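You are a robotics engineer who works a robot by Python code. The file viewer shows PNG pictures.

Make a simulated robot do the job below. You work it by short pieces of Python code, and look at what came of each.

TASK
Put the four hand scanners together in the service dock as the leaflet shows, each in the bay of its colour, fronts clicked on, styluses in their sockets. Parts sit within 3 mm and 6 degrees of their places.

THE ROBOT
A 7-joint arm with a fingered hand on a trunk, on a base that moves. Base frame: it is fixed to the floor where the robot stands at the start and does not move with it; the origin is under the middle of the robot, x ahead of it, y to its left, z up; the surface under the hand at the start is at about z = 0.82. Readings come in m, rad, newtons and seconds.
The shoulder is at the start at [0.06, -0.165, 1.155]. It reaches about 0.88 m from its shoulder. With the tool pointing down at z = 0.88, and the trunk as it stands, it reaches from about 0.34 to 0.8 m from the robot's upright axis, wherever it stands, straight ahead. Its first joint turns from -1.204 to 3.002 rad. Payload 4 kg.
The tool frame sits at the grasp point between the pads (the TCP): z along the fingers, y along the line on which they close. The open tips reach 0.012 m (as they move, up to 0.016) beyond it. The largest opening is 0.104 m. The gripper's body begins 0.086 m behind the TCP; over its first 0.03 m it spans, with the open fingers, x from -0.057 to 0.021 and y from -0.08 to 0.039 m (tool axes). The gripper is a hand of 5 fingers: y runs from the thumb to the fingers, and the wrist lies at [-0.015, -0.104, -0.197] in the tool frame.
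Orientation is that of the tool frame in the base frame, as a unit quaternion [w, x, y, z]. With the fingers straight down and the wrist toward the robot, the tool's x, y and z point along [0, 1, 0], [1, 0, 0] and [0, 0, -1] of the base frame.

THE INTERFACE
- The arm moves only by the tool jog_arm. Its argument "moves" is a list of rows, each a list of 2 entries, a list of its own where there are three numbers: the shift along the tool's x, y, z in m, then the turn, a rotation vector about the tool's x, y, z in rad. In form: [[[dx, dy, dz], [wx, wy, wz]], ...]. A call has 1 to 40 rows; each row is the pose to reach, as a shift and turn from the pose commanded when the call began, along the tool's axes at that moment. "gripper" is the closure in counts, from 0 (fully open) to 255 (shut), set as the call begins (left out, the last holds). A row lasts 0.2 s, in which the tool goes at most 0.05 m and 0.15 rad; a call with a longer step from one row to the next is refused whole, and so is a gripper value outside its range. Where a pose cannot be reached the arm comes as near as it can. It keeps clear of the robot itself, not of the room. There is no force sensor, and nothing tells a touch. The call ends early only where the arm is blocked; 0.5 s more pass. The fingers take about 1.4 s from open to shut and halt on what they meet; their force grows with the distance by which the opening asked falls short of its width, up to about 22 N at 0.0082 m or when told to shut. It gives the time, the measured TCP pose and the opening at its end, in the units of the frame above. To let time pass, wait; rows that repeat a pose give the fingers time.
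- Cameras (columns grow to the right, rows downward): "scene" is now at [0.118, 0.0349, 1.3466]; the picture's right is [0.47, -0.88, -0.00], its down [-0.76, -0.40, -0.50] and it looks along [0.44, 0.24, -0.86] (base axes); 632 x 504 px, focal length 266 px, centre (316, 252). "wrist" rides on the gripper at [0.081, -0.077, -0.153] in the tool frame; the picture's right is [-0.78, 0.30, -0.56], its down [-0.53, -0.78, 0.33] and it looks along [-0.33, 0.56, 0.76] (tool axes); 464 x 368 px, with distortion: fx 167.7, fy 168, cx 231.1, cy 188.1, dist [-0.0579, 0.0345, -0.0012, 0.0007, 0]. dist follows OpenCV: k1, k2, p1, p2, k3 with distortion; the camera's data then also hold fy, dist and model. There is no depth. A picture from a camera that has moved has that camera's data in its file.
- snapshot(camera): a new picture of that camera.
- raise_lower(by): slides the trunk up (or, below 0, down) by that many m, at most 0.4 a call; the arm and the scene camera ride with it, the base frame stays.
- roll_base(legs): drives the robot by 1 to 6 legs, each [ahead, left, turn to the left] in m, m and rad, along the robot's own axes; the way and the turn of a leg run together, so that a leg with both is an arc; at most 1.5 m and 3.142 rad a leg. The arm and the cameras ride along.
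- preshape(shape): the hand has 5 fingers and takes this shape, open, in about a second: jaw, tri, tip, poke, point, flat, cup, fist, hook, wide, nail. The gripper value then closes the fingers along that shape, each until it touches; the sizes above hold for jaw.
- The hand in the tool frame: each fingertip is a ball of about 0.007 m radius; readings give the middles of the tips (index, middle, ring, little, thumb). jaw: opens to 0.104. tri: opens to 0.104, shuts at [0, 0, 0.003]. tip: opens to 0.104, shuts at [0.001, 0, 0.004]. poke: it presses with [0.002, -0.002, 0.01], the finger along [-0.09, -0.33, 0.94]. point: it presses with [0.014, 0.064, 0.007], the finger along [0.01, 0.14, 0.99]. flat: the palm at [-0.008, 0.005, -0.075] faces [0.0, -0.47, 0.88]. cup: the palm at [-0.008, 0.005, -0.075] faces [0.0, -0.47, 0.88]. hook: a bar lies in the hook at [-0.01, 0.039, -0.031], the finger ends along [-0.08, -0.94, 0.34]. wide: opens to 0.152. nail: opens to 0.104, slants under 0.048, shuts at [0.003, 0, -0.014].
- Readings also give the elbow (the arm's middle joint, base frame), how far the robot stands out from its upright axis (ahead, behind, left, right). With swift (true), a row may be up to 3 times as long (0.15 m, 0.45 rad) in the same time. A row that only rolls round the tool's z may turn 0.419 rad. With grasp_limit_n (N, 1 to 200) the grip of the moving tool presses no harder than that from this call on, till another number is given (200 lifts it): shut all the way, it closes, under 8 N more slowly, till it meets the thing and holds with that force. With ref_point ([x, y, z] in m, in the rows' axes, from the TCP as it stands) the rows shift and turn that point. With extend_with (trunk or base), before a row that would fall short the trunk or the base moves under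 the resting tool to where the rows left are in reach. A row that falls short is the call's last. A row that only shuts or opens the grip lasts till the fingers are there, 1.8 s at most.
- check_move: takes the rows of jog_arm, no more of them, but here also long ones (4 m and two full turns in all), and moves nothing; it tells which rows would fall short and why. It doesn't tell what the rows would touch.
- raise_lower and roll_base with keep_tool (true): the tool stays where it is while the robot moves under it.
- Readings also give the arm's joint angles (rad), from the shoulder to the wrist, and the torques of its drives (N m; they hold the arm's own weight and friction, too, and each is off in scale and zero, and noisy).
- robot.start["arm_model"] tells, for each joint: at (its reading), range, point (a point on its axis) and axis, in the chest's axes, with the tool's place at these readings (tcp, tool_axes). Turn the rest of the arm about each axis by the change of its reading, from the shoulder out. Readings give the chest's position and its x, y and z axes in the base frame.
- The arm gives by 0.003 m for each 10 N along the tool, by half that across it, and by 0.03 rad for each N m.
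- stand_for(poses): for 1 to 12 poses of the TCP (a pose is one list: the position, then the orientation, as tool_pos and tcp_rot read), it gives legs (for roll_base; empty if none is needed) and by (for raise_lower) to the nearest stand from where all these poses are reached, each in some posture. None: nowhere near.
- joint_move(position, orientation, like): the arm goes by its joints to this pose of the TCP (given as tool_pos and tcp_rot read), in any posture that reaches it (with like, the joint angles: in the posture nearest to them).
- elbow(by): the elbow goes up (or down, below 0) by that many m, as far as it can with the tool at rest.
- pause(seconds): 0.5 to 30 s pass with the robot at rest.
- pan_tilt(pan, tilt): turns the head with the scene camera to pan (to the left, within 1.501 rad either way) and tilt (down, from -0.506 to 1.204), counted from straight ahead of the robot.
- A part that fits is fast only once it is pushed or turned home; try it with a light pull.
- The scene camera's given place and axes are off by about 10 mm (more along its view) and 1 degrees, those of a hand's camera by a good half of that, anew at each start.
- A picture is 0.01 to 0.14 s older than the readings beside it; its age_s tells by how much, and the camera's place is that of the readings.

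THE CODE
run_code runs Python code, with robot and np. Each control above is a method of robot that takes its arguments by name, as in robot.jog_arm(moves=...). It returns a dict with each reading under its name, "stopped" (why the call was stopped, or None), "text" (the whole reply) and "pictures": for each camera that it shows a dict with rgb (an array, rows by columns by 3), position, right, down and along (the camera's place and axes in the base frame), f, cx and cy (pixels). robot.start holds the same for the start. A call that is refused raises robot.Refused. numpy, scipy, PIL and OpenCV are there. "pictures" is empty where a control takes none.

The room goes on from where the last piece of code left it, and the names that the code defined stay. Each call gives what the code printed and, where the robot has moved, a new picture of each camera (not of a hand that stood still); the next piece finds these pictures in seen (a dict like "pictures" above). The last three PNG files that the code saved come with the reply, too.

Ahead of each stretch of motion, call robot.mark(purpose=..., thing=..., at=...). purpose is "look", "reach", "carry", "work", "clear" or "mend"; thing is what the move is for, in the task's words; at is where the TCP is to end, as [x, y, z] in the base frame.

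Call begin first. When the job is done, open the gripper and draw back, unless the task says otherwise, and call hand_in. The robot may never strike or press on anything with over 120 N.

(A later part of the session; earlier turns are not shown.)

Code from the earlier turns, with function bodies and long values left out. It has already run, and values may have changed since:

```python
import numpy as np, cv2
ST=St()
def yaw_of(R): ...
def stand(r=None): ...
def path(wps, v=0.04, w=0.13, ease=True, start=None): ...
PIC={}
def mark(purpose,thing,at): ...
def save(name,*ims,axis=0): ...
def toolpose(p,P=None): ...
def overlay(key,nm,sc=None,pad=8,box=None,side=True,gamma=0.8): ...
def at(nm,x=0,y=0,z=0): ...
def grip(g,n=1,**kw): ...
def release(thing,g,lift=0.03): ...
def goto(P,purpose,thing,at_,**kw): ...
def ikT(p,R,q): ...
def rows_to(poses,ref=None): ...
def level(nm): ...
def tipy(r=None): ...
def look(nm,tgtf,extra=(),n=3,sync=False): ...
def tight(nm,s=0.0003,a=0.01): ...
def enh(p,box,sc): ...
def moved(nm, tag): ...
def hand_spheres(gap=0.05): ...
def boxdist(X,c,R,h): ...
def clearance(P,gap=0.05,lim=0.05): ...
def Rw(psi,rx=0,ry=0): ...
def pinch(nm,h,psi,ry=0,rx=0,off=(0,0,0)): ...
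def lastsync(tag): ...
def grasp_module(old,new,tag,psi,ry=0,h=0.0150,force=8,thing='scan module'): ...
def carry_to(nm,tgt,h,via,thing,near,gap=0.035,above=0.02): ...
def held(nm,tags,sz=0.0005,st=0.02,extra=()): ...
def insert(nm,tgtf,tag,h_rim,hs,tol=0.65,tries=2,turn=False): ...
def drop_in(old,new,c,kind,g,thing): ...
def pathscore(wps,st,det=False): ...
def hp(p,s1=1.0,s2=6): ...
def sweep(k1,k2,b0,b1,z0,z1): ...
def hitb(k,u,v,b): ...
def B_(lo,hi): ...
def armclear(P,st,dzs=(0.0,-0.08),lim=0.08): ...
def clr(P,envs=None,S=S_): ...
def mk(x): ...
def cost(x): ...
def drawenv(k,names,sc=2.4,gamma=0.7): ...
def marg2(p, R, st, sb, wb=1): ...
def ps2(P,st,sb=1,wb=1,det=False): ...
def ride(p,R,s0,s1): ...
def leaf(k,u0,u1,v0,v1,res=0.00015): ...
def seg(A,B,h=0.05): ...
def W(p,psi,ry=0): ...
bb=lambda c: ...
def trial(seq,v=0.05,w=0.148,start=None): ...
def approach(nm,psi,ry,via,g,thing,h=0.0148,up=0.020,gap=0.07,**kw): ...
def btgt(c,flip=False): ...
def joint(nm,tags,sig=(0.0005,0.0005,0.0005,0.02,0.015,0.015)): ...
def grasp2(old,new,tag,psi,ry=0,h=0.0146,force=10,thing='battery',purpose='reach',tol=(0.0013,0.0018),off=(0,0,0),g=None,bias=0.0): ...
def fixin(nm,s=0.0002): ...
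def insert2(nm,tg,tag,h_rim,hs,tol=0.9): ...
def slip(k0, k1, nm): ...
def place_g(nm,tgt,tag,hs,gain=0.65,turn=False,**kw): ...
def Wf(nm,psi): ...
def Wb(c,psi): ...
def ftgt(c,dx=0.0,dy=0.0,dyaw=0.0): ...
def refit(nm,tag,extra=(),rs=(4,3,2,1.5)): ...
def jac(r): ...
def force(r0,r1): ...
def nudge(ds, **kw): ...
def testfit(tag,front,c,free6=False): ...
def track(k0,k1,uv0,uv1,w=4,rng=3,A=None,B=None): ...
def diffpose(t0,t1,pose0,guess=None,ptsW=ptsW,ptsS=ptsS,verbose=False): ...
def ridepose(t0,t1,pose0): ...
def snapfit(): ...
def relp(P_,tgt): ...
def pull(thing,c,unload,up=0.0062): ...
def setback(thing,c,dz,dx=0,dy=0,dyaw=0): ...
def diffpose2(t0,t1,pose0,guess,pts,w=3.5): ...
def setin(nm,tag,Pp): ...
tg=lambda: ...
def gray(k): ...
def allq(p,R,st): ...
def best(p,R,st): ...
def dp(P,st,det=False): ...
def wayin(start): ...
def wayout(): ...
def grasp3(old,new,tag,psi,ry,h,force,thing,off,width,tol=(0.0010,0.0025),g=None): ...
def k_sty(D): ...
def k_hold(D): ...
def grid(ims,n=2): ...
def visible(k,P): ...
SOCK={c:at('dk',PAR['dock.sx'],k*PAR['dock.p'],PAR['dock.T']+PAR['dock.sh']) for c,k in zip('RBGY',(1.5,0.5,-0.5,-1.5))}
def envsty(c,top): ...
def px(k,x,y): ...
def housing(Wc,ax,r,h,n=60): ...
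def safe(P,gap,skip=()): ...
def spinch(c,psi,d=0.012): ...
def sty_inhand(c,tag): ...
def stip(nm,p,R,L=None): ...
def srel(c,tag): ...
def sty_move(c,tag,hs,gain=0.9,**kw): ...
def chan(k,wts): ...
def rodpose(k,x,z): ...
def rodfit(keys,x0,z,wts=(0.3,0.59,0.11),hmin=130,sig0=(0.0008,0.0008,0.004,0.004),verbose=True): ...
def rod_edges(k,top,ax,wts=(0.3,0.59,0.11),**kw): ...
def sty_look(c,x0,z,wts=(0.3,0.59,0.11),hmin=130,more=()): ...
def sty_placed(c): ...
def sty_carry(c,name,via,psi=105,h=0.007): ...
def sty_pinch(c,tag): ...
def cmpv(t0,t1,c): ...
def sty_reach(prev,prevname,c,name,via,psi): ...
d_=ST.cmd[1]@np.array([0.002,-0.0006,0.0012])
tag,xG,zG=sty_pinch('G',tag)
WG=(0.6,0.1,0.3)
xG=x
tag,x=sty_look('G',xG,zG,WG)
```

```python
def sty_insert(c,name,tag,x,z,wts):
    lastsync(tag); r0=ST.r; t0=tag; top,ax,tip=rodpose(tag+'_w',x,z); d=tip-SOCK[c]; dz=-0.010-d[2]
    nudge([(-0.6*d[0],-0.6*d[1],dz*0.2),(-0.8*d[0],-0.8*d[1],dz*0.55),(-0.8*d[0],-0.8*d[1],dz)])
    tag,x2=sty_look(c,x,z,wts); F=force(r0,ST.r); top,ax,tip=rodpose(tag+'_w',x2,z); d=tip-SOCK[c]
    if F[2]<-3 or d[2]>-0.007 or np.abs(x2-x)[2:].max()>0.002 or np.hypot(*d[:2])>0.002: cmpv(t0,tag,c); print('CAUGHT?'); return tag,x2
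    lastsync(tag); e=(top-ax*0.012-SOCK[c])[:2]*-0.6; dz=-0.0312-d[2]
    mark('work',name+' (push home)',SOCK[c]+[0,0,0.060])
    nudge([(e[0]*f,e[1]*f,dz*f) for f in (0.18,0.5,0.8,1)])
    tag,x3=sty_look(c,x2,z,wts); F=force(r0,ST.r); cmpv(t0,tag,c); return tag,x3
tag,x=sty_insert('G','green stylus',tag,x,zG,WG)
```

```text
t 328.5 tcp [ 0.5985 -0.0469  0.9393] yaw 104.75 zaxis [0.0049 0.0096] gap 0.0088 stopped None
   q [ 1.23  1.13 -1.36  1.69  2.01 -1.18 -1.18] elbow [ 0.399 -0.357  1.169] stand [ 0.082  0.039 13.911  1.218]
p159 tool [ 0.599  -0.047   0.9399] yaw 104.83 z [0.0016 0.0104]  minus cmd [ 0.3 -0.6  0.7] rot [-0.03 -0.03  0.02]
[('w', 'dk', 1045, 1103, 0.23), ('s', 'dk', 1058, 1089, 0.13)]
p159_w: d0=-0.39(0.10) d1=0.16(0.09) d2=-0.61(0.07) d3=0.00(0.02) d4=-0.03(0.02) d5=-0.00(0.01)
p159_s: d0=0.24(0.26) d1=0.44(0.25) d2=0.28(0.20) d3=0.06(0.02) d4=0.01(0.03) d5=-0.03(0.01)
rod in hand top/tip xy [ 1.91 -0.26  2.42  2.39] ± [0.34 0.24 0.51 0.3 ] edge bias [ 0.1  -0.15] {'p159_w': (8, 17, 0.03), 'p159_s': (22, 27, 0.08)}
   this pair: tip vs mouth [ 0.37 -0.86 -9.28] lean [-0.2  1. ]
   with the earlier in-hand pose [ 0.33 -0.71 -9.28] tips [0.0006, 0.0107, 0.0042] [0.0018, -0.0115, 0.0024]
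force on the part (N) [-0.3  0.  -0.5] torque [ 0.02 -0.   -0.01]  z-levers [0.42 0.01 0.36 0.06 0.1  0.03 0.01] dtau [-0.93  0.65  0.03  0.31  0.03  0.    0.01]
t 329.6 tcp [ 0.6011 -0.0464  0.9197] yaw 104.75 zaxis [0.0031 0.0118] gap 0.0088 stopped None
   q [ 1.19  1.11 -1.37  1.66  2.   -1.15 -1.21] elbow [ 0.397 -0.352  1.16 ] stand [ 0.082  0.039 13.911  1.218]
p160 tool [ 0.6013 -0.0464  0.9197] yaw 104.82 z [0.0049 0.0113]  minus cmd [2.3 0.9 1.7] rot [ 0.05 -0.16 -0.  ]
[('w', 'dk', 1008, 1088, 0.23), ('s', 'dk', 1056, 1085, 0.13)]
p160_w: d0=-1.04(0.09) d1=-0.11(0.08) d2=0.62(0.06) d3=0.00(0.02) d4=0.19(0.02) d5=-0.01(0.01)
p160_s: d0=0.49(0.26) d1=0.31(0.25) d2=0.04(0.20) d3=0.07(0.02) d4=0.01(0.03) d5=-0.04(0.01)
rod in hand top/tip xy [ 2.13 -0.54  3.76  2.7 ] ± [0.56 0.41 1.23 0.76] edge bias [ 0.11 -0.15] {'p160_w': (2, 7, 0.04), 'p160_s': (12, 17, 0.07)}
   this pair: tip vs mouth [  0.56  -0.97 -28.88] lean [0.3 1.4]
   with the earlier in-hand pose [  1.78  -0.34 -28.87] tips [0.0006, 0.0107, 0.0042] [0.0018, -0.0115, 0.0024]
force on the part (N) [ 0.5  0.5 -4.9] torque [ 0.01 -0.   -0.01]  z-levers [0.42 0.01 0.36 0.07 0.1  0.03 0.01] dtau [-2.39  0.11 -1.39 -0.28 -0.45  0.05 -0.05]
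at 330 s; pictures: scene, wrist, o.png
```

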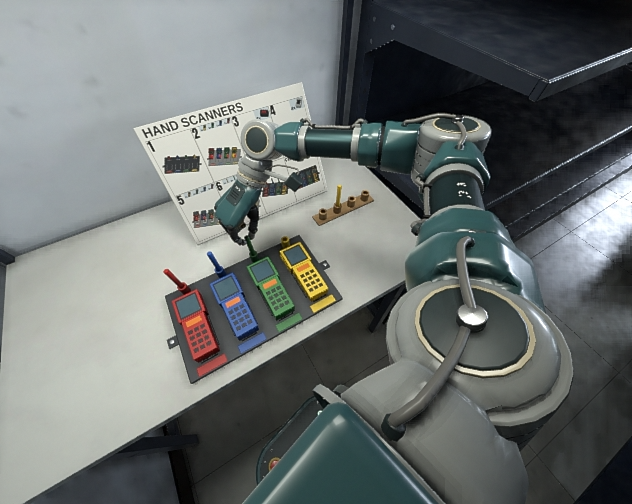

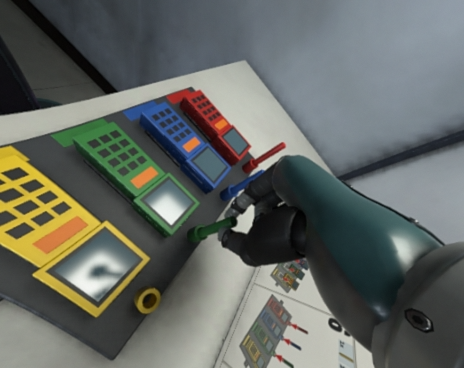

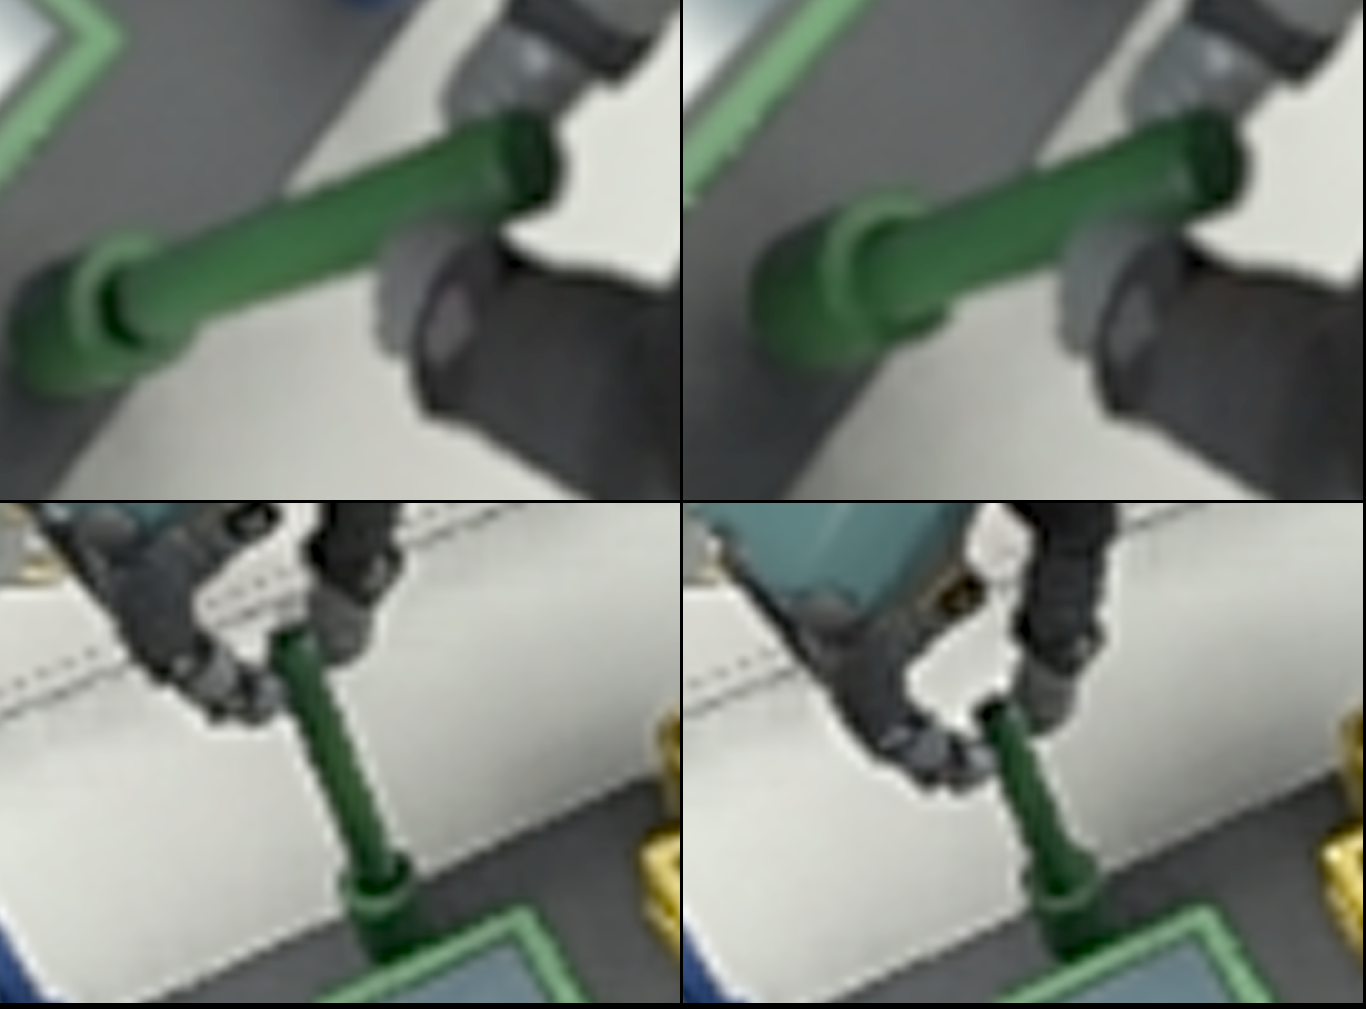

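```python
sty_placed('G'); lastsync(tag)
_sp=spinch
def spinch(c,psi,d=0.012): return _sp(c,psi,d)+[-0.0008,0.0013,-0.001]
tag=sty_reach('G','green stylus','Y','yellow stylus',[(0.604,-0.078,0.972,99,0,0),(0.616,-0.18,0.976,74,0,0),(0.630,-0.295,0.967,50,0,0)],45)
```

```text
14 rows [(-0.046, 0.934, 105), (-0.046, 0.957, 105), (-0.083, 0.972, 98), (-0.116, 0.975, 90), (-0.146, 0.976, 82), (-0.177, 0.976, 75), (-0.212, 0.975, 67), (-0.248, 0.973, 59), (-0.287, 0.968, 51), (-0.326, 0.954, 45), (-0.326, 0.946, 45), (-0.326, 0.934, 45), (-0.326, 0.923, 45), (-0.326, 0.918, 45)] dp 0.71
clearance {'styG': (0.032, 0, [0.01, 0.02, 0.0]), 'styY': (0.012, 8, [0.0, -0.02, 0.0])}
  arm {'shelfUp': (0.072, 7, 9, [0.26, -0.44, 1.22])} margin 0.77
clearance {'styB': (0.044, 0, [-0.01, 0.03, -0.02]), 'styG': (0.005, 0, [0.0, -0.02, 0.0]), 'styY': (0.004, 13, [0.0, -0.02, 0.0])}
  arm {'shelfUp': (0.072, 9, 9, [0.26, -0.44, 1.22])} margin 0.76
t 331.2 tcp [ 0.6013 -0.0471  0.9184] yaw 104.75 zaxis [0.0049 0.0096] gap 0.0285 stopped None
   q [ 1.19  1.11 -1.37  1.66  2.   -1.15 -1.22] elbow [ 0.399 -0.355  1.16 ] stand [ 0.082  0.039 13.911  1.218]
   tips [[0.0005, 0.0214, 0.0033], [-0.0083, -0.0037, -0.0481], [-0.025, -0.0069, -0.0562], [-0.0359, -0.0075, -0.0621], [0.0002, -0.0225, 0.003]]
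t 334.3 tcp [ 0.6319 -0.3265  0.9162] yaw 45.06 zaxis [ 0.0005 -0.0028] gap 0.0285 stopped None
   q [ 1.02  1.62 -1.36  1.53  2.14 -0.77 -0.94] elbow [ 0.262 -0.434  1.219] stand [ 0.082  0.037 13.911  1.217]
p161 tool [ 0.6318 -0.3268  0.9168] yaw 45.02 z [-0.0009 -0.0036]  minus cmd [-0.8 -0.4 -1.5] rot [-0.21  0.05  0.02]
[('w', 'dk', 904, 957, 0.18), ('w', 'sGp', 104, 108, 0.19), ('w', 'sY', 68, 85, 0.19), ('s', 'dk', 1060, 1096, 0.13), ('s', 'sGp', 67, 68, 0.19), ('s', 'sY', 66, 71, 0.18)]
p161_w: d0=-0.27(0.14) d1=1.20(0.08) d2=-0.40(0.09) d3=-0.19(0.02) d4=-0.01(0.03) d5=0.03(0.01)
p161_s: d0=-0.03(0.26) d1=0.36(0.26) d2=0.20(0.21) d3=0.06(0.02) d4=-0.01(0.03) d5=-0.04(0.01)
sY: x=632.66(0.36) y=-327.40(0.15) z=103.64(0.36) rx=-0.07(0.28) ry=-0.28(0.48)
sGp: x=597.42(0.15) y=-48.55(0.26) z=107.44(0.65) rx=-0.36(0.37) ry=0.01(0.22)
stylus in tool axes at the pinch height (mm) [-1.9 -0.2  2.4] tips middle [ 0.4 -0.6  3.2]
at 334 s; pictures: scene, wrist, o.png
```

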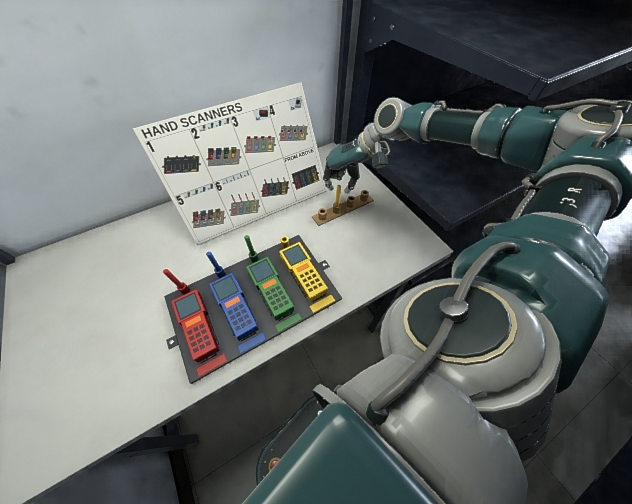

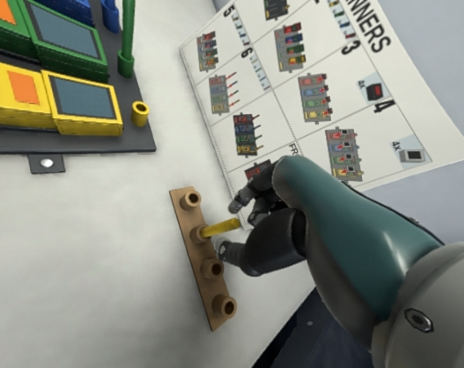

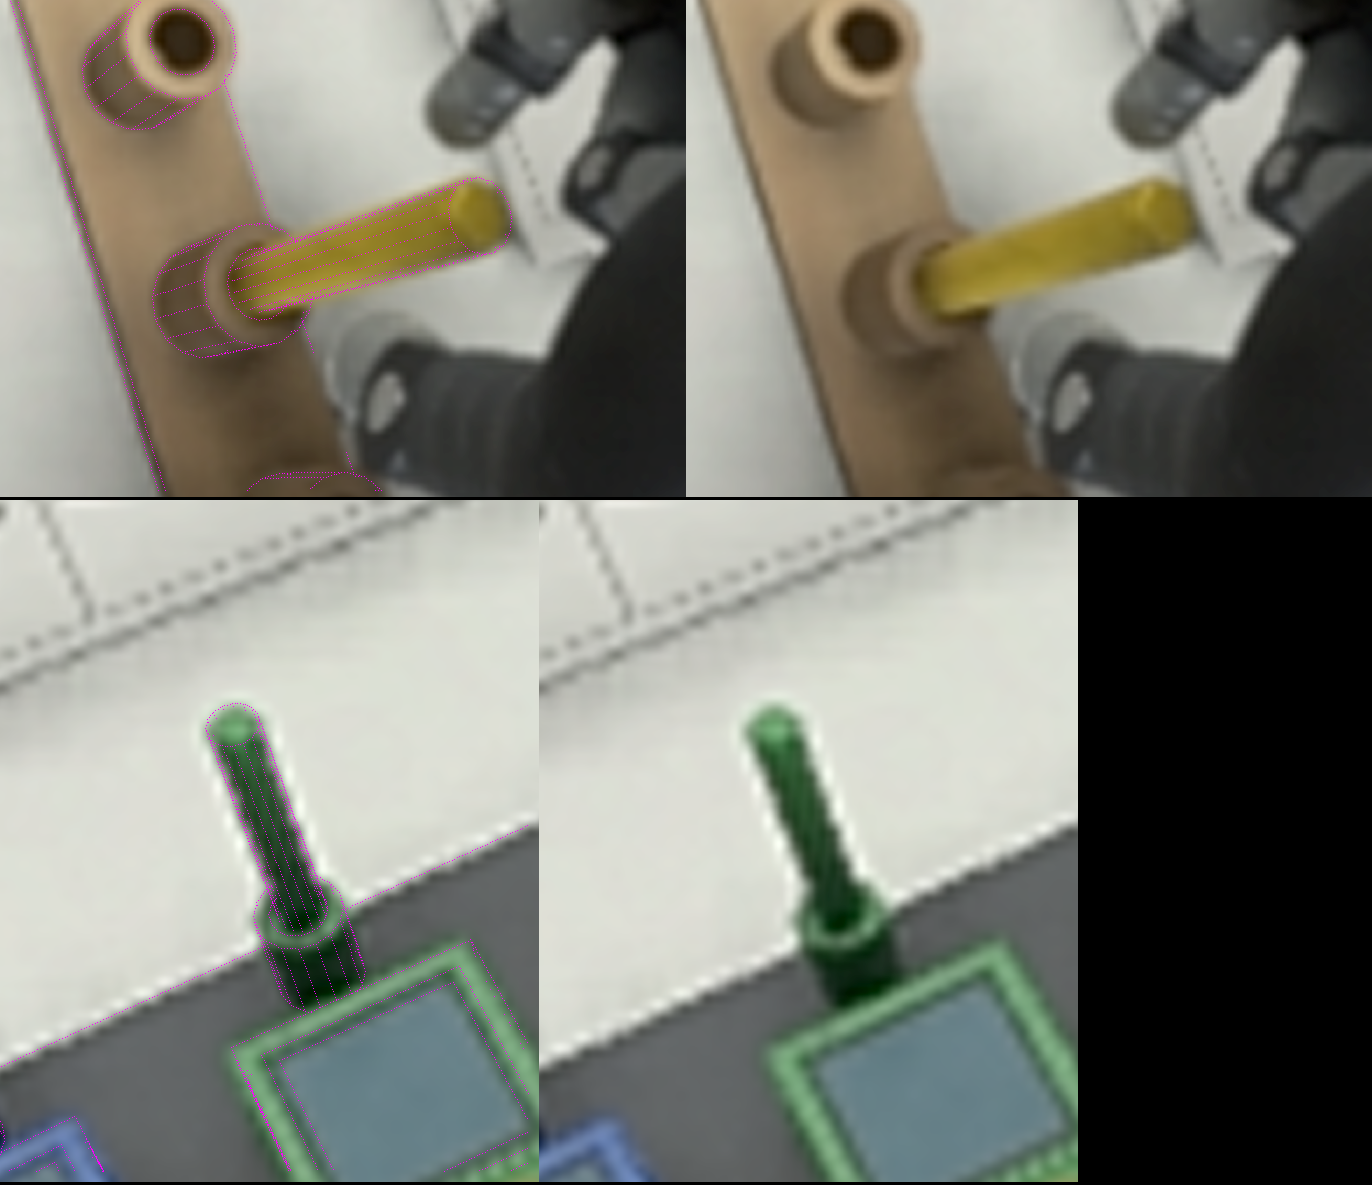

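```python
lastsync(tag); d_=ST.cmd[1]@np.array([-0.0024,0.0003,0.0002]); nudge([d_])
tag,xY,zY=sty_pinch('Y',tag); print(xY,zY)
assert abs(xY[0]-0.0008)<0.0022
sty_carry('Y','yellow stylus',[(0.626,-0.310,0.880,50),(0.610,-0.255,0.886,67),(0.600,-0.195,0.886,87)],psi=100)
WY=(0.15,0.25,0.6)
tag,x=sty_look('Y',xY,zY,WY)
```

```text
t 334.8 tcp [ 0.6321 -0.3289  0.9171] yaw 44.94 zaxis [ 0.0005 -0.0028] gap 0.0285 stopped None
   q [ 1.02  1.61 -1.35  1.52  2.14 -0.77 -0.94] elbow [ 0.262 -0.434  1.219] stand [ 0.082  0.037 13.911  1.217]
t 336.1 tcp [ 0.6321 -0.3289  0.9172] yaw 45.06 zaxis [ 0.0005 -0.0028] gap 0.0073 stopped None
   q [ 1.02  1.61 -1.35  1.52  2.14 -0.77 -0.94] elbow [ 0.262 -0.434  1.219] stand [ 0.082  0.037 13.911  1.217]
   tips [[0.0017, 0.0075, 0.0041], [-0.0074, -0.0044, -0.0491], [-0.0246, -0.0071, -0.057], [-0.0358, -0.0086, -0.0626], [-0.0008, -0.0158, 0.0033]]
p162 tool [ 0.6326 -0.3283  0.9168] yaw 45.14 z [ 0.0002 -0.0039]  minus cmd [-0.8 -0.9  0. ] rot [ 0.18 -0.05  0.08]
[('w', 'dk', 887, 945, 0.19), ('w', 'sY', 26, 54, 0.41), ('s', 'dk', 1061, 1095, 0.13), ('s', 'sY', 41, 46, 0.21)]
p162_w: d0=-0.28(0.13) d1=0.91(0.08) d2=0.36(0.09) d3=-0.21(0.02) d4=0.03(0.03) d5=-0.07(0.01)
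p162_s: d0=-0.07(0.26) d1=0.46(0.26) d2=0.23(0.21) d3=0.05(0.02) d4=-0.02(0.03) d5=-0.02(0.01)
sY: x=630.22(0.66) y=-327.49(0.67) z=103.61(0.39) rx=1.31(0.67) ry=1.04(0.83)
sYh: x=1.29(0.00) y=2.49(0.00) z=9.79(0.00) yaw=-135.05(0.00) rx=-0.51(0.00) ry=-1.96(0.00)
[0.0013 0.0025 0.0047 0.0016] 0.009792968209394551
14 rows; stylus clear {} tip [(0.628, -0.325, 0.835), (0.628, -0.325, 0.849), (0.628, -0.325, 0.867), (0.618, -0.3, 0.882), (0.61, -0.276, 0.885), (0.605, -0.252, 0.886), (0.599, -0.232, 0.886), (0.596, -0.21, 0.886), (0.595, -0.182, 0.886), (0.596, -0.146, 0.885), (0.597, -0.138, 0.88), (0.597, -0.138, 0.874), (0.597, -0.138, 0.869), (0.597, -0.138, 0.866)] dp 0.7
clearance {}
  arm {'shelfUp': (0.071, 1, 9, [0.26, -0.44, 1.21])} margin 0.74
t 339.4 tcp [ 0.6013 -0.1351  0.9545] yaw 99.78 zaxis [-0.0015  0.0042] gap 0.0058 stopped None
   q [ 1.26  1.31 -1.37  1.65  2.1  -1.25 -1.29] elbow [ 0.353 -0.392  1.185] stand [ 0.082  0.038 13.906  1.216]
p163 tool [ 0.6013 -0.1361  0.9553] yaw 99.78 z [-0.0023  0.0026]  minus cmd [ 0.4 -0.8 -0.8] rot [ 0.15  0.13 -0.22]
[('w', 'dk', 1060, 1101, 0.22), ('s', 'dk', 1045, 1088, 0.14)]
p163_w: d0=0.27(0.13) d1=1.79(0.08) d2=-0.63(0.09) d3=0.01(0.02) d4=-0.00(0.02) d5=0.02(0.01)
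p163_s: d0=0.08(0.26) d1=0.30(0.25) d2=0.29(0.20) d3=0.06(0.02) d4=-0.01(0.03) d5=-0.04(0.01)
rod in hand top/tip xy [0.1  2.59 0.72 4.6 ] ± [0.27 0.2  0.27 0.18] edge bias [ 0.21 -0.17] {'p163_w': (19, 24, 0.06), 'p163_s': (29, 35, 0.1)}
   this pair: tip vs mouth [ 4.93 -2.01  6.33] lean [0.3 1. ]
   with the earlier in-hand pose [0.49 0.26 6.34] tips [0.0016, 0.0082, 0.0057] [0.0006, -0.0139, 0.0025]
at 339 s; pictures: scene, wrist, o.png
```

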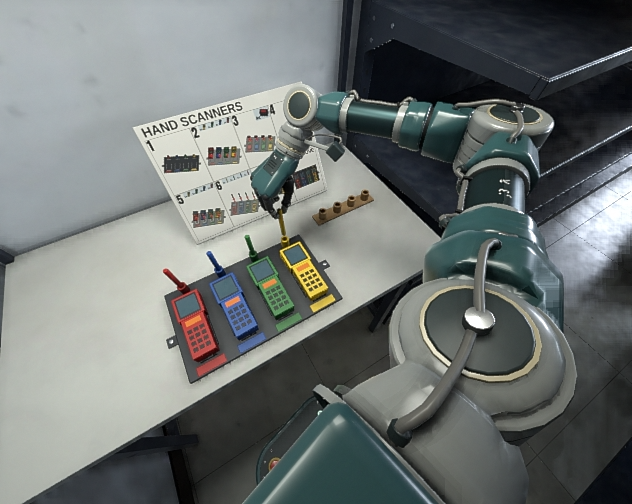

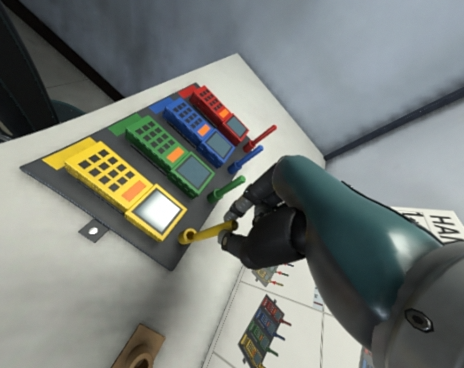

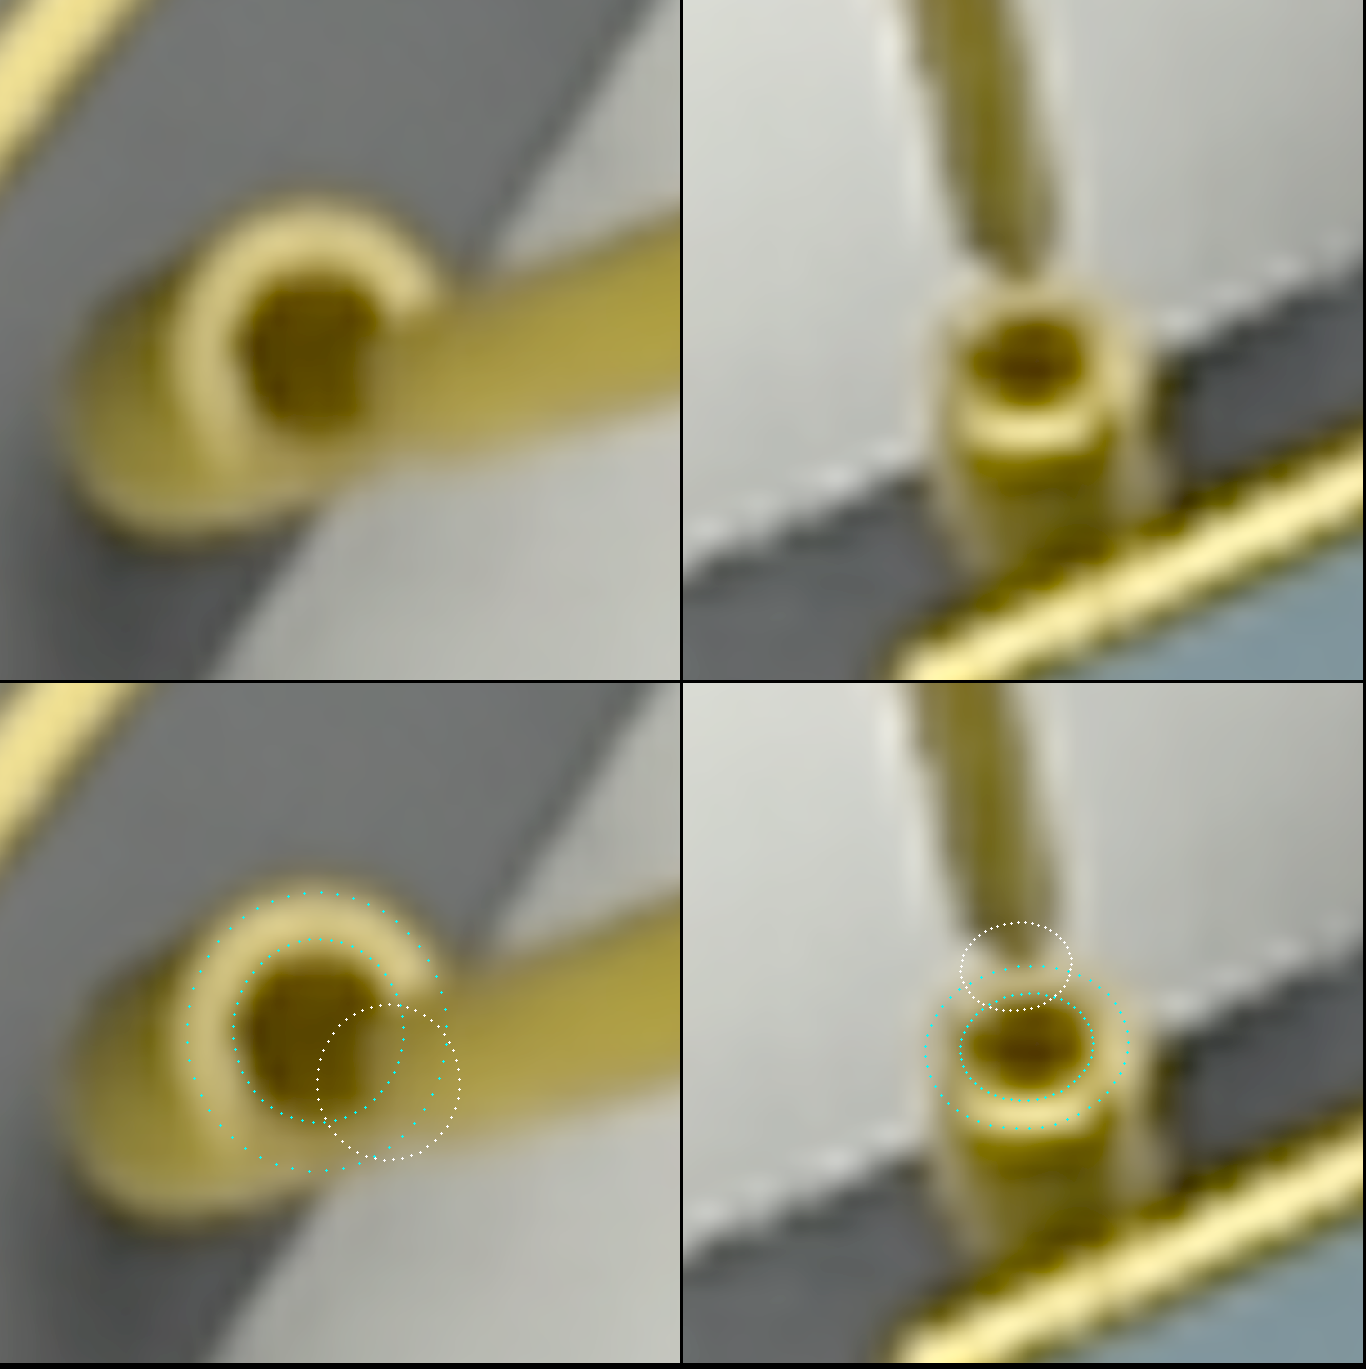

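```python
xY=x; lastsync(tag); nudge([(-0.0040,0.0017,-0.001),(-0.0047,0.0020,-0.0028),(-0.0047,0.0020,-0.005)])
tag,x=sty_look('Y',xY,zY,WY)
```

```text
t 340.5 tcp [ 0.5962 -0.1355  0.9506] yaw 99.78 zaxis [-0.0037  0.0025] gap 0.0056 stopped None
   q [ 1.24  1.32 -1.37  1.67  2.1  -1.23 -1.29] elbow [ 0.352 -0.394  1.187] stand [ 0.082  0.039 13.911  1.216]
p164 tool [ 0.597  -0.135   0.9502] yaw 99.76 z [-0.0024  0.0035]  minus cmd [ 0.1 -1.7 -0.3] rot [ 0.04  0.01 -0.04]
[('w', 'dk', 1054, 1103, 0.23), ('s', 'dk', 1028, 1085, 0.14)]
p164_w: d0=-0.64(0.13) d1=-0.11(0.08) d2=1.13(0.09) d3=-0.02(0.02) d4=-0.00(0.03) d5=0.02(0.01)
p164_s: d0=0.20(0.26) d1=0.25(0.25) d2=0.20(0.20) d3=0.07(0.02) d4=-0.00(0.03) d5=-0.04(0.01)
rod in hand top/tip xy [0.36 2.99 0.72 4.2 ] ± [0.28 0.21 0.32 0.22] edge bias [ 0.21 -0.2 ] {'p164_w': (14, 21, 0.05), 'p164_s': (27, 33, 0.08)}
   this pair: tip vs mouth [ 0.34 -0.93  1.76] lean [0.2 0.5]
   with the earlier in-hand pose [ 0.41 -1.33  1.76] tips [0.0016, 0.0082, 0.0057] [0.0006, -0.0139, 0.0025]
at 340 s; pictures: scene, wrist, o.png
```

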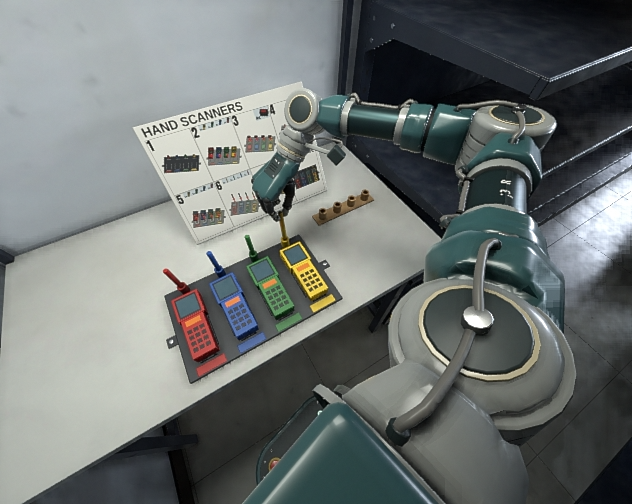

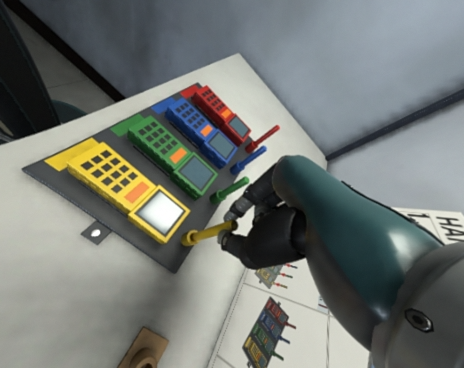

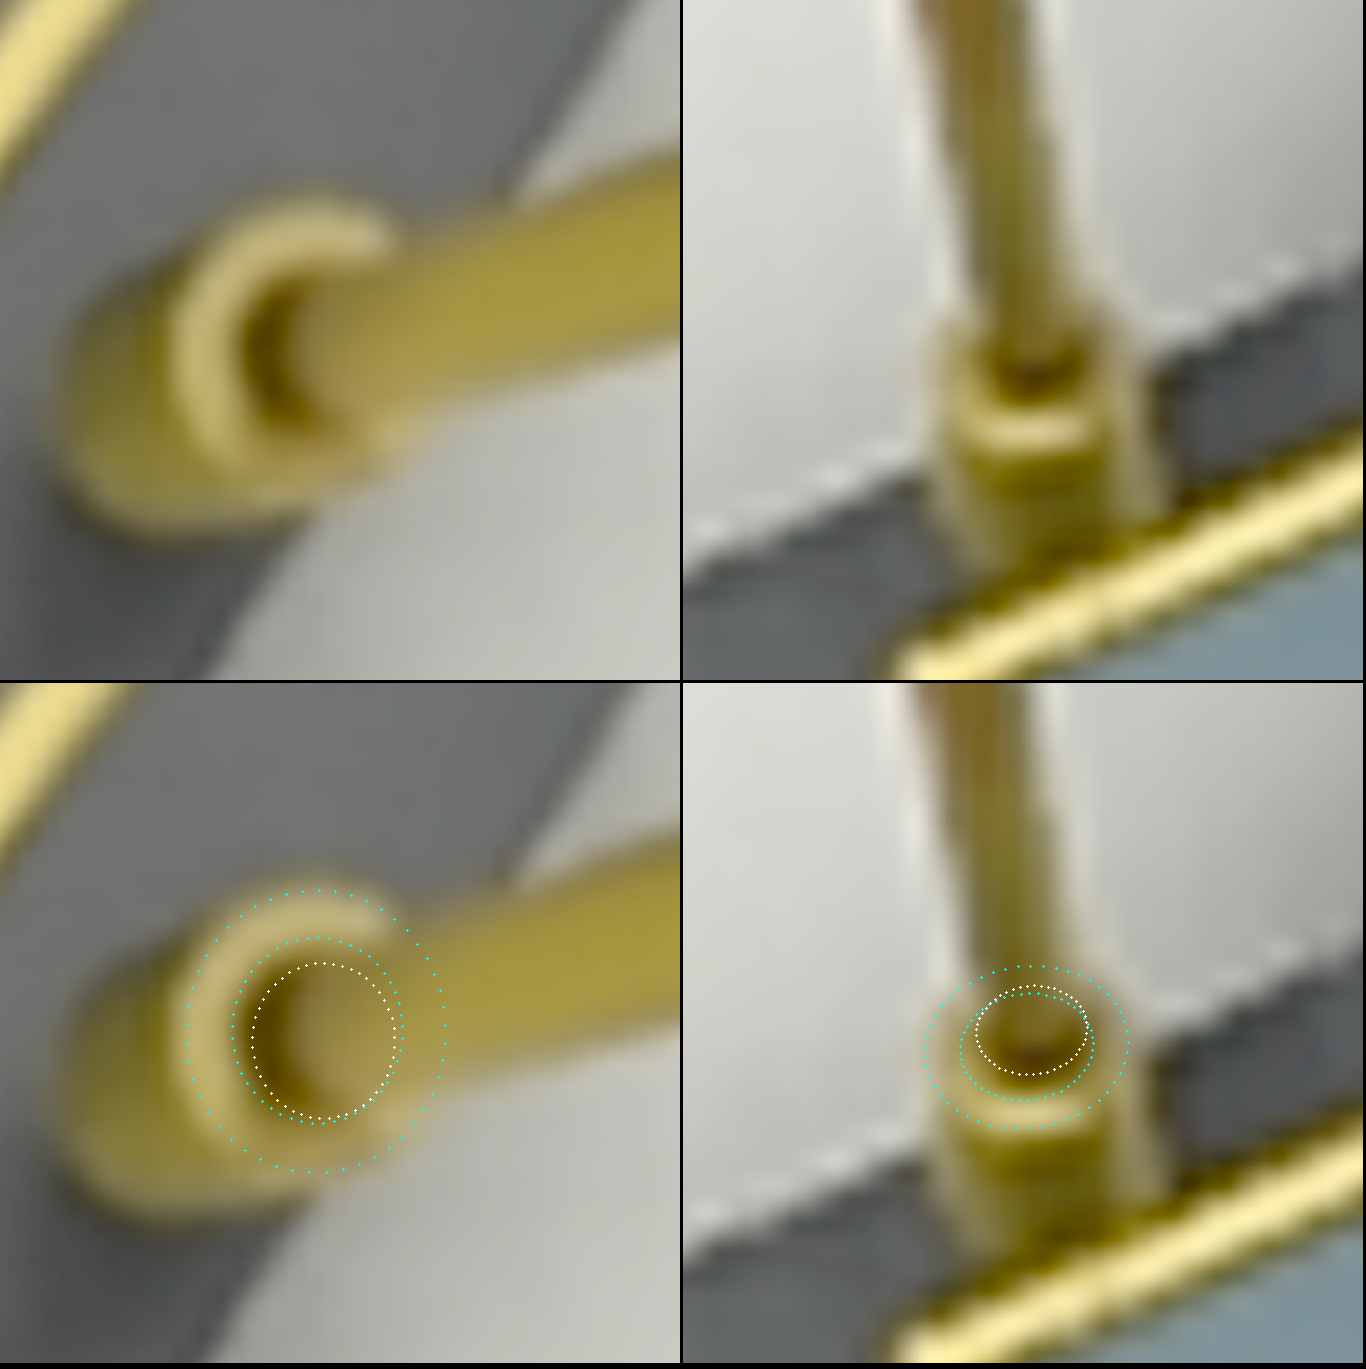

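```python
tag,x=sty_insert('Y','yellow stylus',tag,(x+xY)/2,zY,WY)
```

```text
t 341.5 tcp [ 0.5961 -0.1327  0.9388] yaw 99.78 zaxis [-0.0037  0.0025] gap 0.0056 stopped None
   q [ 1.22  1.31 -1.38  1.67  2.09 -1.21 -1.3 ] elbow [ 0.349 -0.392  1.184] stand [ 0.082  0.039 13.911  1.216]
p165 tool [ 0.5957 -0.1329  0.9391] yaw 99.78 z [-0.0016  0.0014]  minus cmd [-1.   0.8 -0.1] rot [-0.1  -0.04  0.  ]
[('w', 'dk', 1078, 1121, 0.25), ('s', 'dk', 1031, 1085, 0.14)]
p165_w: d0=0.26(0.12) d1=0.66(0.08) d2=-0.11(0.09) d3=0.03(0.02) d4=0.04(0.03) d5=0.00(0.01)
p165_s: d0=0.13(0.26) d1=0.28(0.25) d2=0.21(0.20) d3=0.07(0.02) d4=-0.00(0.03) d5=-0.04(0.01)
rod in hand top/tip xy [ 0.7   2.85 -0.24  4.94] ± [0.36 0.27 0.51 0.34] edge bias [ 0.25 -0.21] {'p165_w': (11, 15, 0.08), 'p165_s': (21, 27, 0.08)}
   this pair: tip vs mouth [-0.02  0.56 -9.91] lean [-0.6  1. ]
   with the earlier in-hand pose [-1.05  0.93 -9.91] tips [0.0016, 0.0082, 0.0057] [0.0006, -0.0139, 0.0025]
force on the part (N) [-0.1  0.6 -0.2] torque [0.   0.01 0.01]  z-levers [0.4  0.04 0.35 0.05 0.1  0.02 0.01] dtau [-0.07 -0.68 -0.02 -0.22  0.11  0.    0.  ]
t 342.5 tcp [ 0.5973 -0.1339  0.9199] yaw 99.78 zaxis [-0.0015  0.0042] gap 0.0056 stopped None
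   q [ 1.18  1.3  -1.38  1.64  2.09 -1.18 -1.34] elbow [ 0.356 -0.391  1.177] stand [ 0.081  0.039 13.911  1.215]
p166 tool [ 0.5977 -0.1339  0.9197] yaw 99.75 z [0.0002 0.0026]  minus cmd [ 1.5 -0.2  1.8] rot [ 0.04 -0.14 -0.04]
[('w', 'dk', 1112, 1169, 0.26), ('s', 'dk', 1045, 1087, 0.14)]
p166_w: d0=-0.40(0.11) d1=0.14(0.07) d2=0.24(0.08) d3=0.02(0.02) d4=0.10(0.02) d5=0.01(0.01)
p166_s: d0=0.41(0.26) d1=0.21(0.25) d2=0.02(0.20) d3=0.07(0.02) d4=-0.00(0.03) d5=-0.04(0.01)
rod in hand top/tip xy [0.51 2.17 0.86 5.12] ± [0.55 0.48 1.12 0.87] edge bias [ 0.08 -0.14] {'p166_w': (5, 6, 0.05), 'p166_s': (10, 17, 0.07)}
   this pair: tip vs mouth [  1.    -1.06 -29.43] lean [-0.   1.5]
   with the earlier in-hand pose [  2.05  -0.7  -29.43] tips [0.0004, 0.0079, 0.0042] [0.0006, -0.0139, 0.0025]
force on the part (N) [-0.2 -0.5 -2.5] torque [-0.    0.01  0.01]  z-levers [0.4  0.05 0.35 0.06 0.1  0.01 0.01] dtau [-0.95 -0.44 -0.94 -0.59 -0.32 -0.17 -0.03]
at 343 s; pictures: scene, wrist, o.png
```

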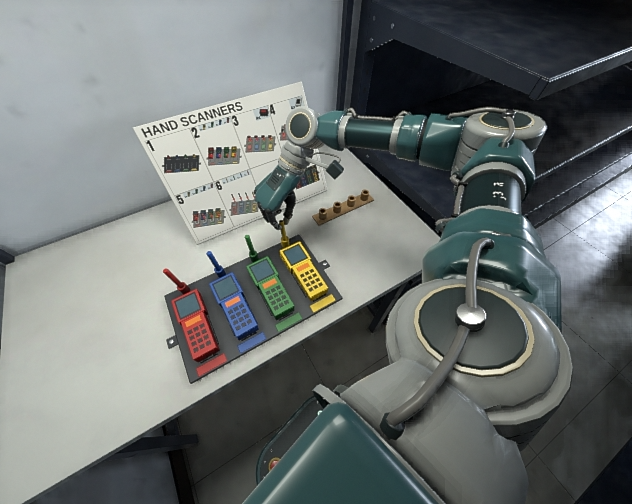

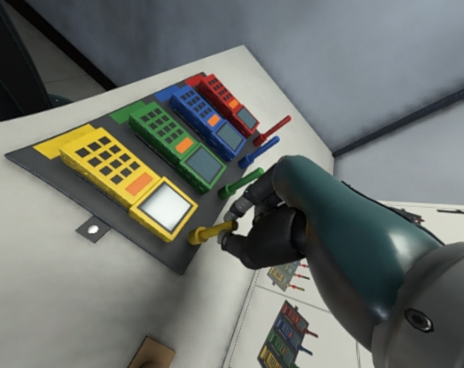

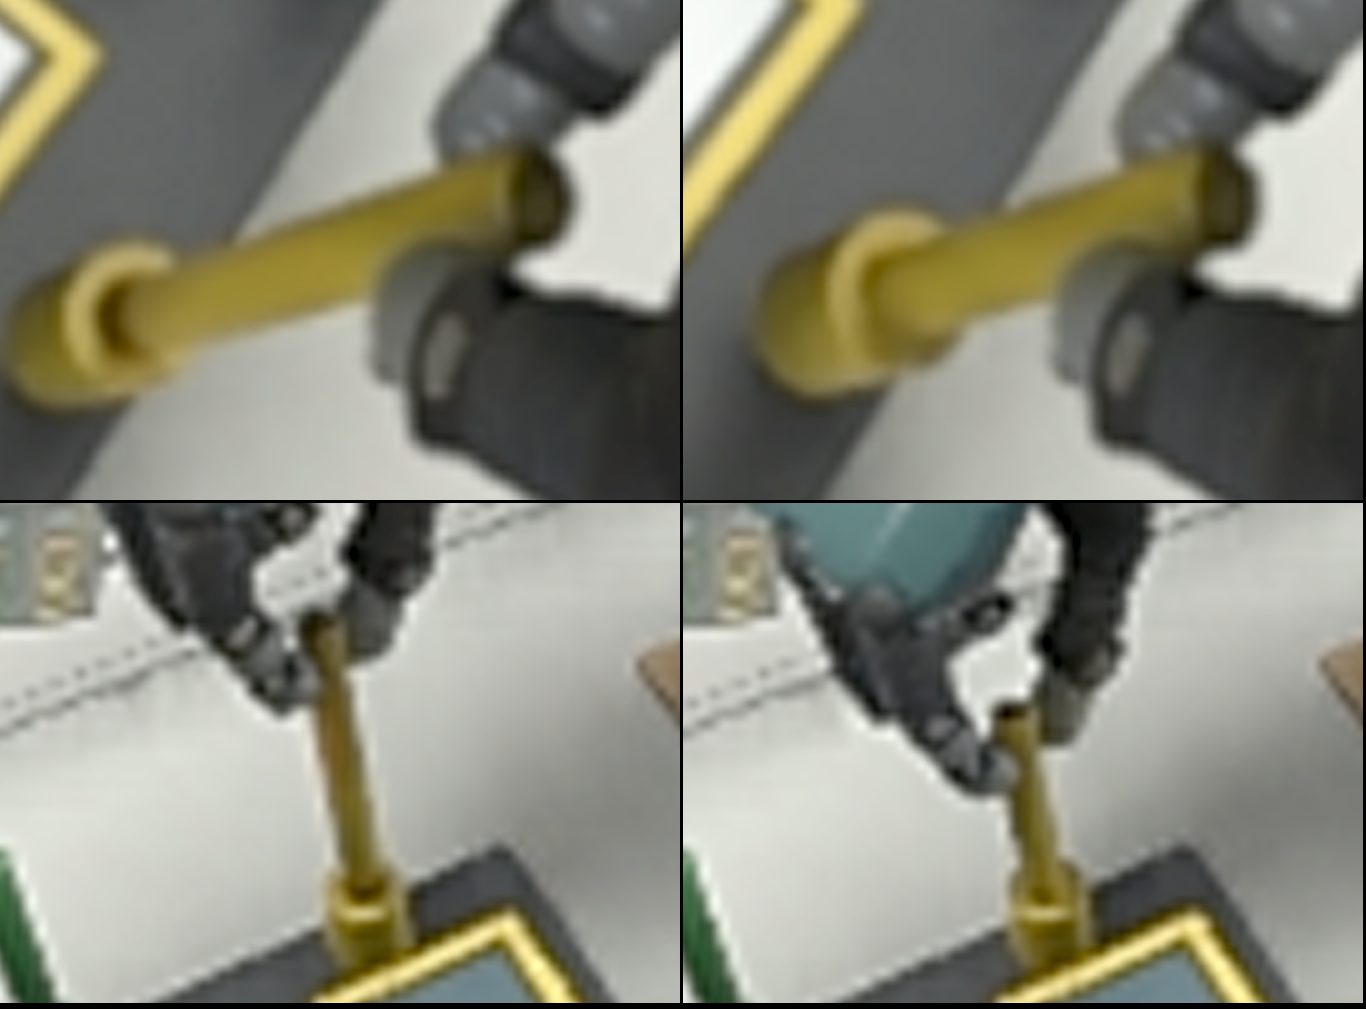

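```python
sty_placed('Y'); lastsync(tag); p0,R0_=ST.cmd
P=[(np.r_[p0[:2],z_],R0_) for z_ in (p0[2]+0.014,0.958)]
P+=path([(0.585,-0.15,0.985,98,0,0),(0.52,-0.20,1.00,90,0,0)],v=0.04,w=0.13,start=P[-1])
safe(P,0.104,skip=('styY',)); print(len(P),dp(P,stand()))
assert 'every row is in reach' in robot.check_move(moves=rows_to(P))['text']
release('yellow stylus',184)
if ST.r['finger_gap']<0.023: grip(184,n=2)
goto(P,'clear','yellow stylus',P[-1][0],gripper=0)
SP=['sRp','sBp','sGp','sYp']
tag=look(None,None,extra=SP)
save('o.png',overlay(tag+'_w','dk',pad=30,side=False),overlay(tag+'_s','dk',pad=22,side=False))
```

```text
clearance {'styG': (0.01, 0, [-0.01, 0.06, -0.0]), 'styY': (0.041, 0, [0.0, -0.06, 0.0])}
  arm {'shelfUp': (0.079, 3, 6, [0.32, -0.42, 1.22])} margin 0.58
7 0.58
t 344.2 tcp [ 0.5968 -0.1342  0.918 ] yaw 99.78 zaxis [-0.0015  0.0042] gap 0.0298 stopped None
   q [ 1.18  1.3  -1.38  1.64  2.09 -1.17 -1.34] elbow [ 0.354 -0.393  1.18 ] stand [ 0.082  0.039 13.911  1.215]
   tips [[0.0002, 0.0216, 0.004], [-0.0088, -0.004, -0.0504], [-0.0246, -0.0069, -0.056], [-0.0371, -0.008, -0.0619], [-0.0001, -0.0227, 0.0021]]
t 346.2 tcp [ 0.521  -0.2003  0.9988] yaw 90.05 zaxis [ 0.0039 -0.0009] gap 0.095 stopped None
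   q [ 1.21  1.68 -1.3   1.93  2.17 -1.2  -1.22] elbow [ 0.248 -0.438  1.226] stand [ 0.08   0.036 13.911  1.217]
p167 tool [ 0.5212 -0.2013  0.9979] yaw 90.04 z [ 0.0038 -0.0023]  minus cmd [ 1.2 -1.3 -2.1] rot [-0.13 -0.22  0.04]
[('w', 'dk', 861, 874, 0.16), ('w', 'sYp', 82, 99, 0.19), ('w', 'sBp', 49, 49, 0.13), ('w', 'sRp', 95, 96, 0.09), ('s', 'dk', 1059, 1086, 0.14), ('s', 'sGp', 75, 76, 0.11), ('s', 'sYp', 78, 78, 0.09), ('s', 'sBp', 78, 79, 0.16), ('s', 'sRp', 86, 86, 0.13)]
p167_w: d0=-0.02(0.19) d1=0.78(0.12) d2=0.47(0.12) d3=0.03(0.02) d4=0.05(0.03) d5=0.05(0.01)
p167_s: d0=0.00(0.26) d1=0.30(0.26) d2=0.23(0.21) d3=0.07(0.02) d4=-0.00(0.03) d5=-0.04(0.01)
sRp: x=601.31(0.35) y=134.05(0.26) z=107.40(0.60) rx=-2.35(0.41) ry=2.31(0.51)
sBp: x=597.67(0.35) y=41.28(0.23) z=107.54(0.55) rx=-0.61(0.37) ry=0.88(0.74)
sGp: x=597.45(1.46) y=-48.88(0.30) z=107.18(1.74) rx=0.40(0.46) ry=0.47(2.14)
sYp: x=596.97(0.43) y=-138.17(0.26) z=108.70(1.02) rx=0.08(0.37) ry=-0.29(0.57)
at 347 s; pictures: scene, wrist, o.png
```

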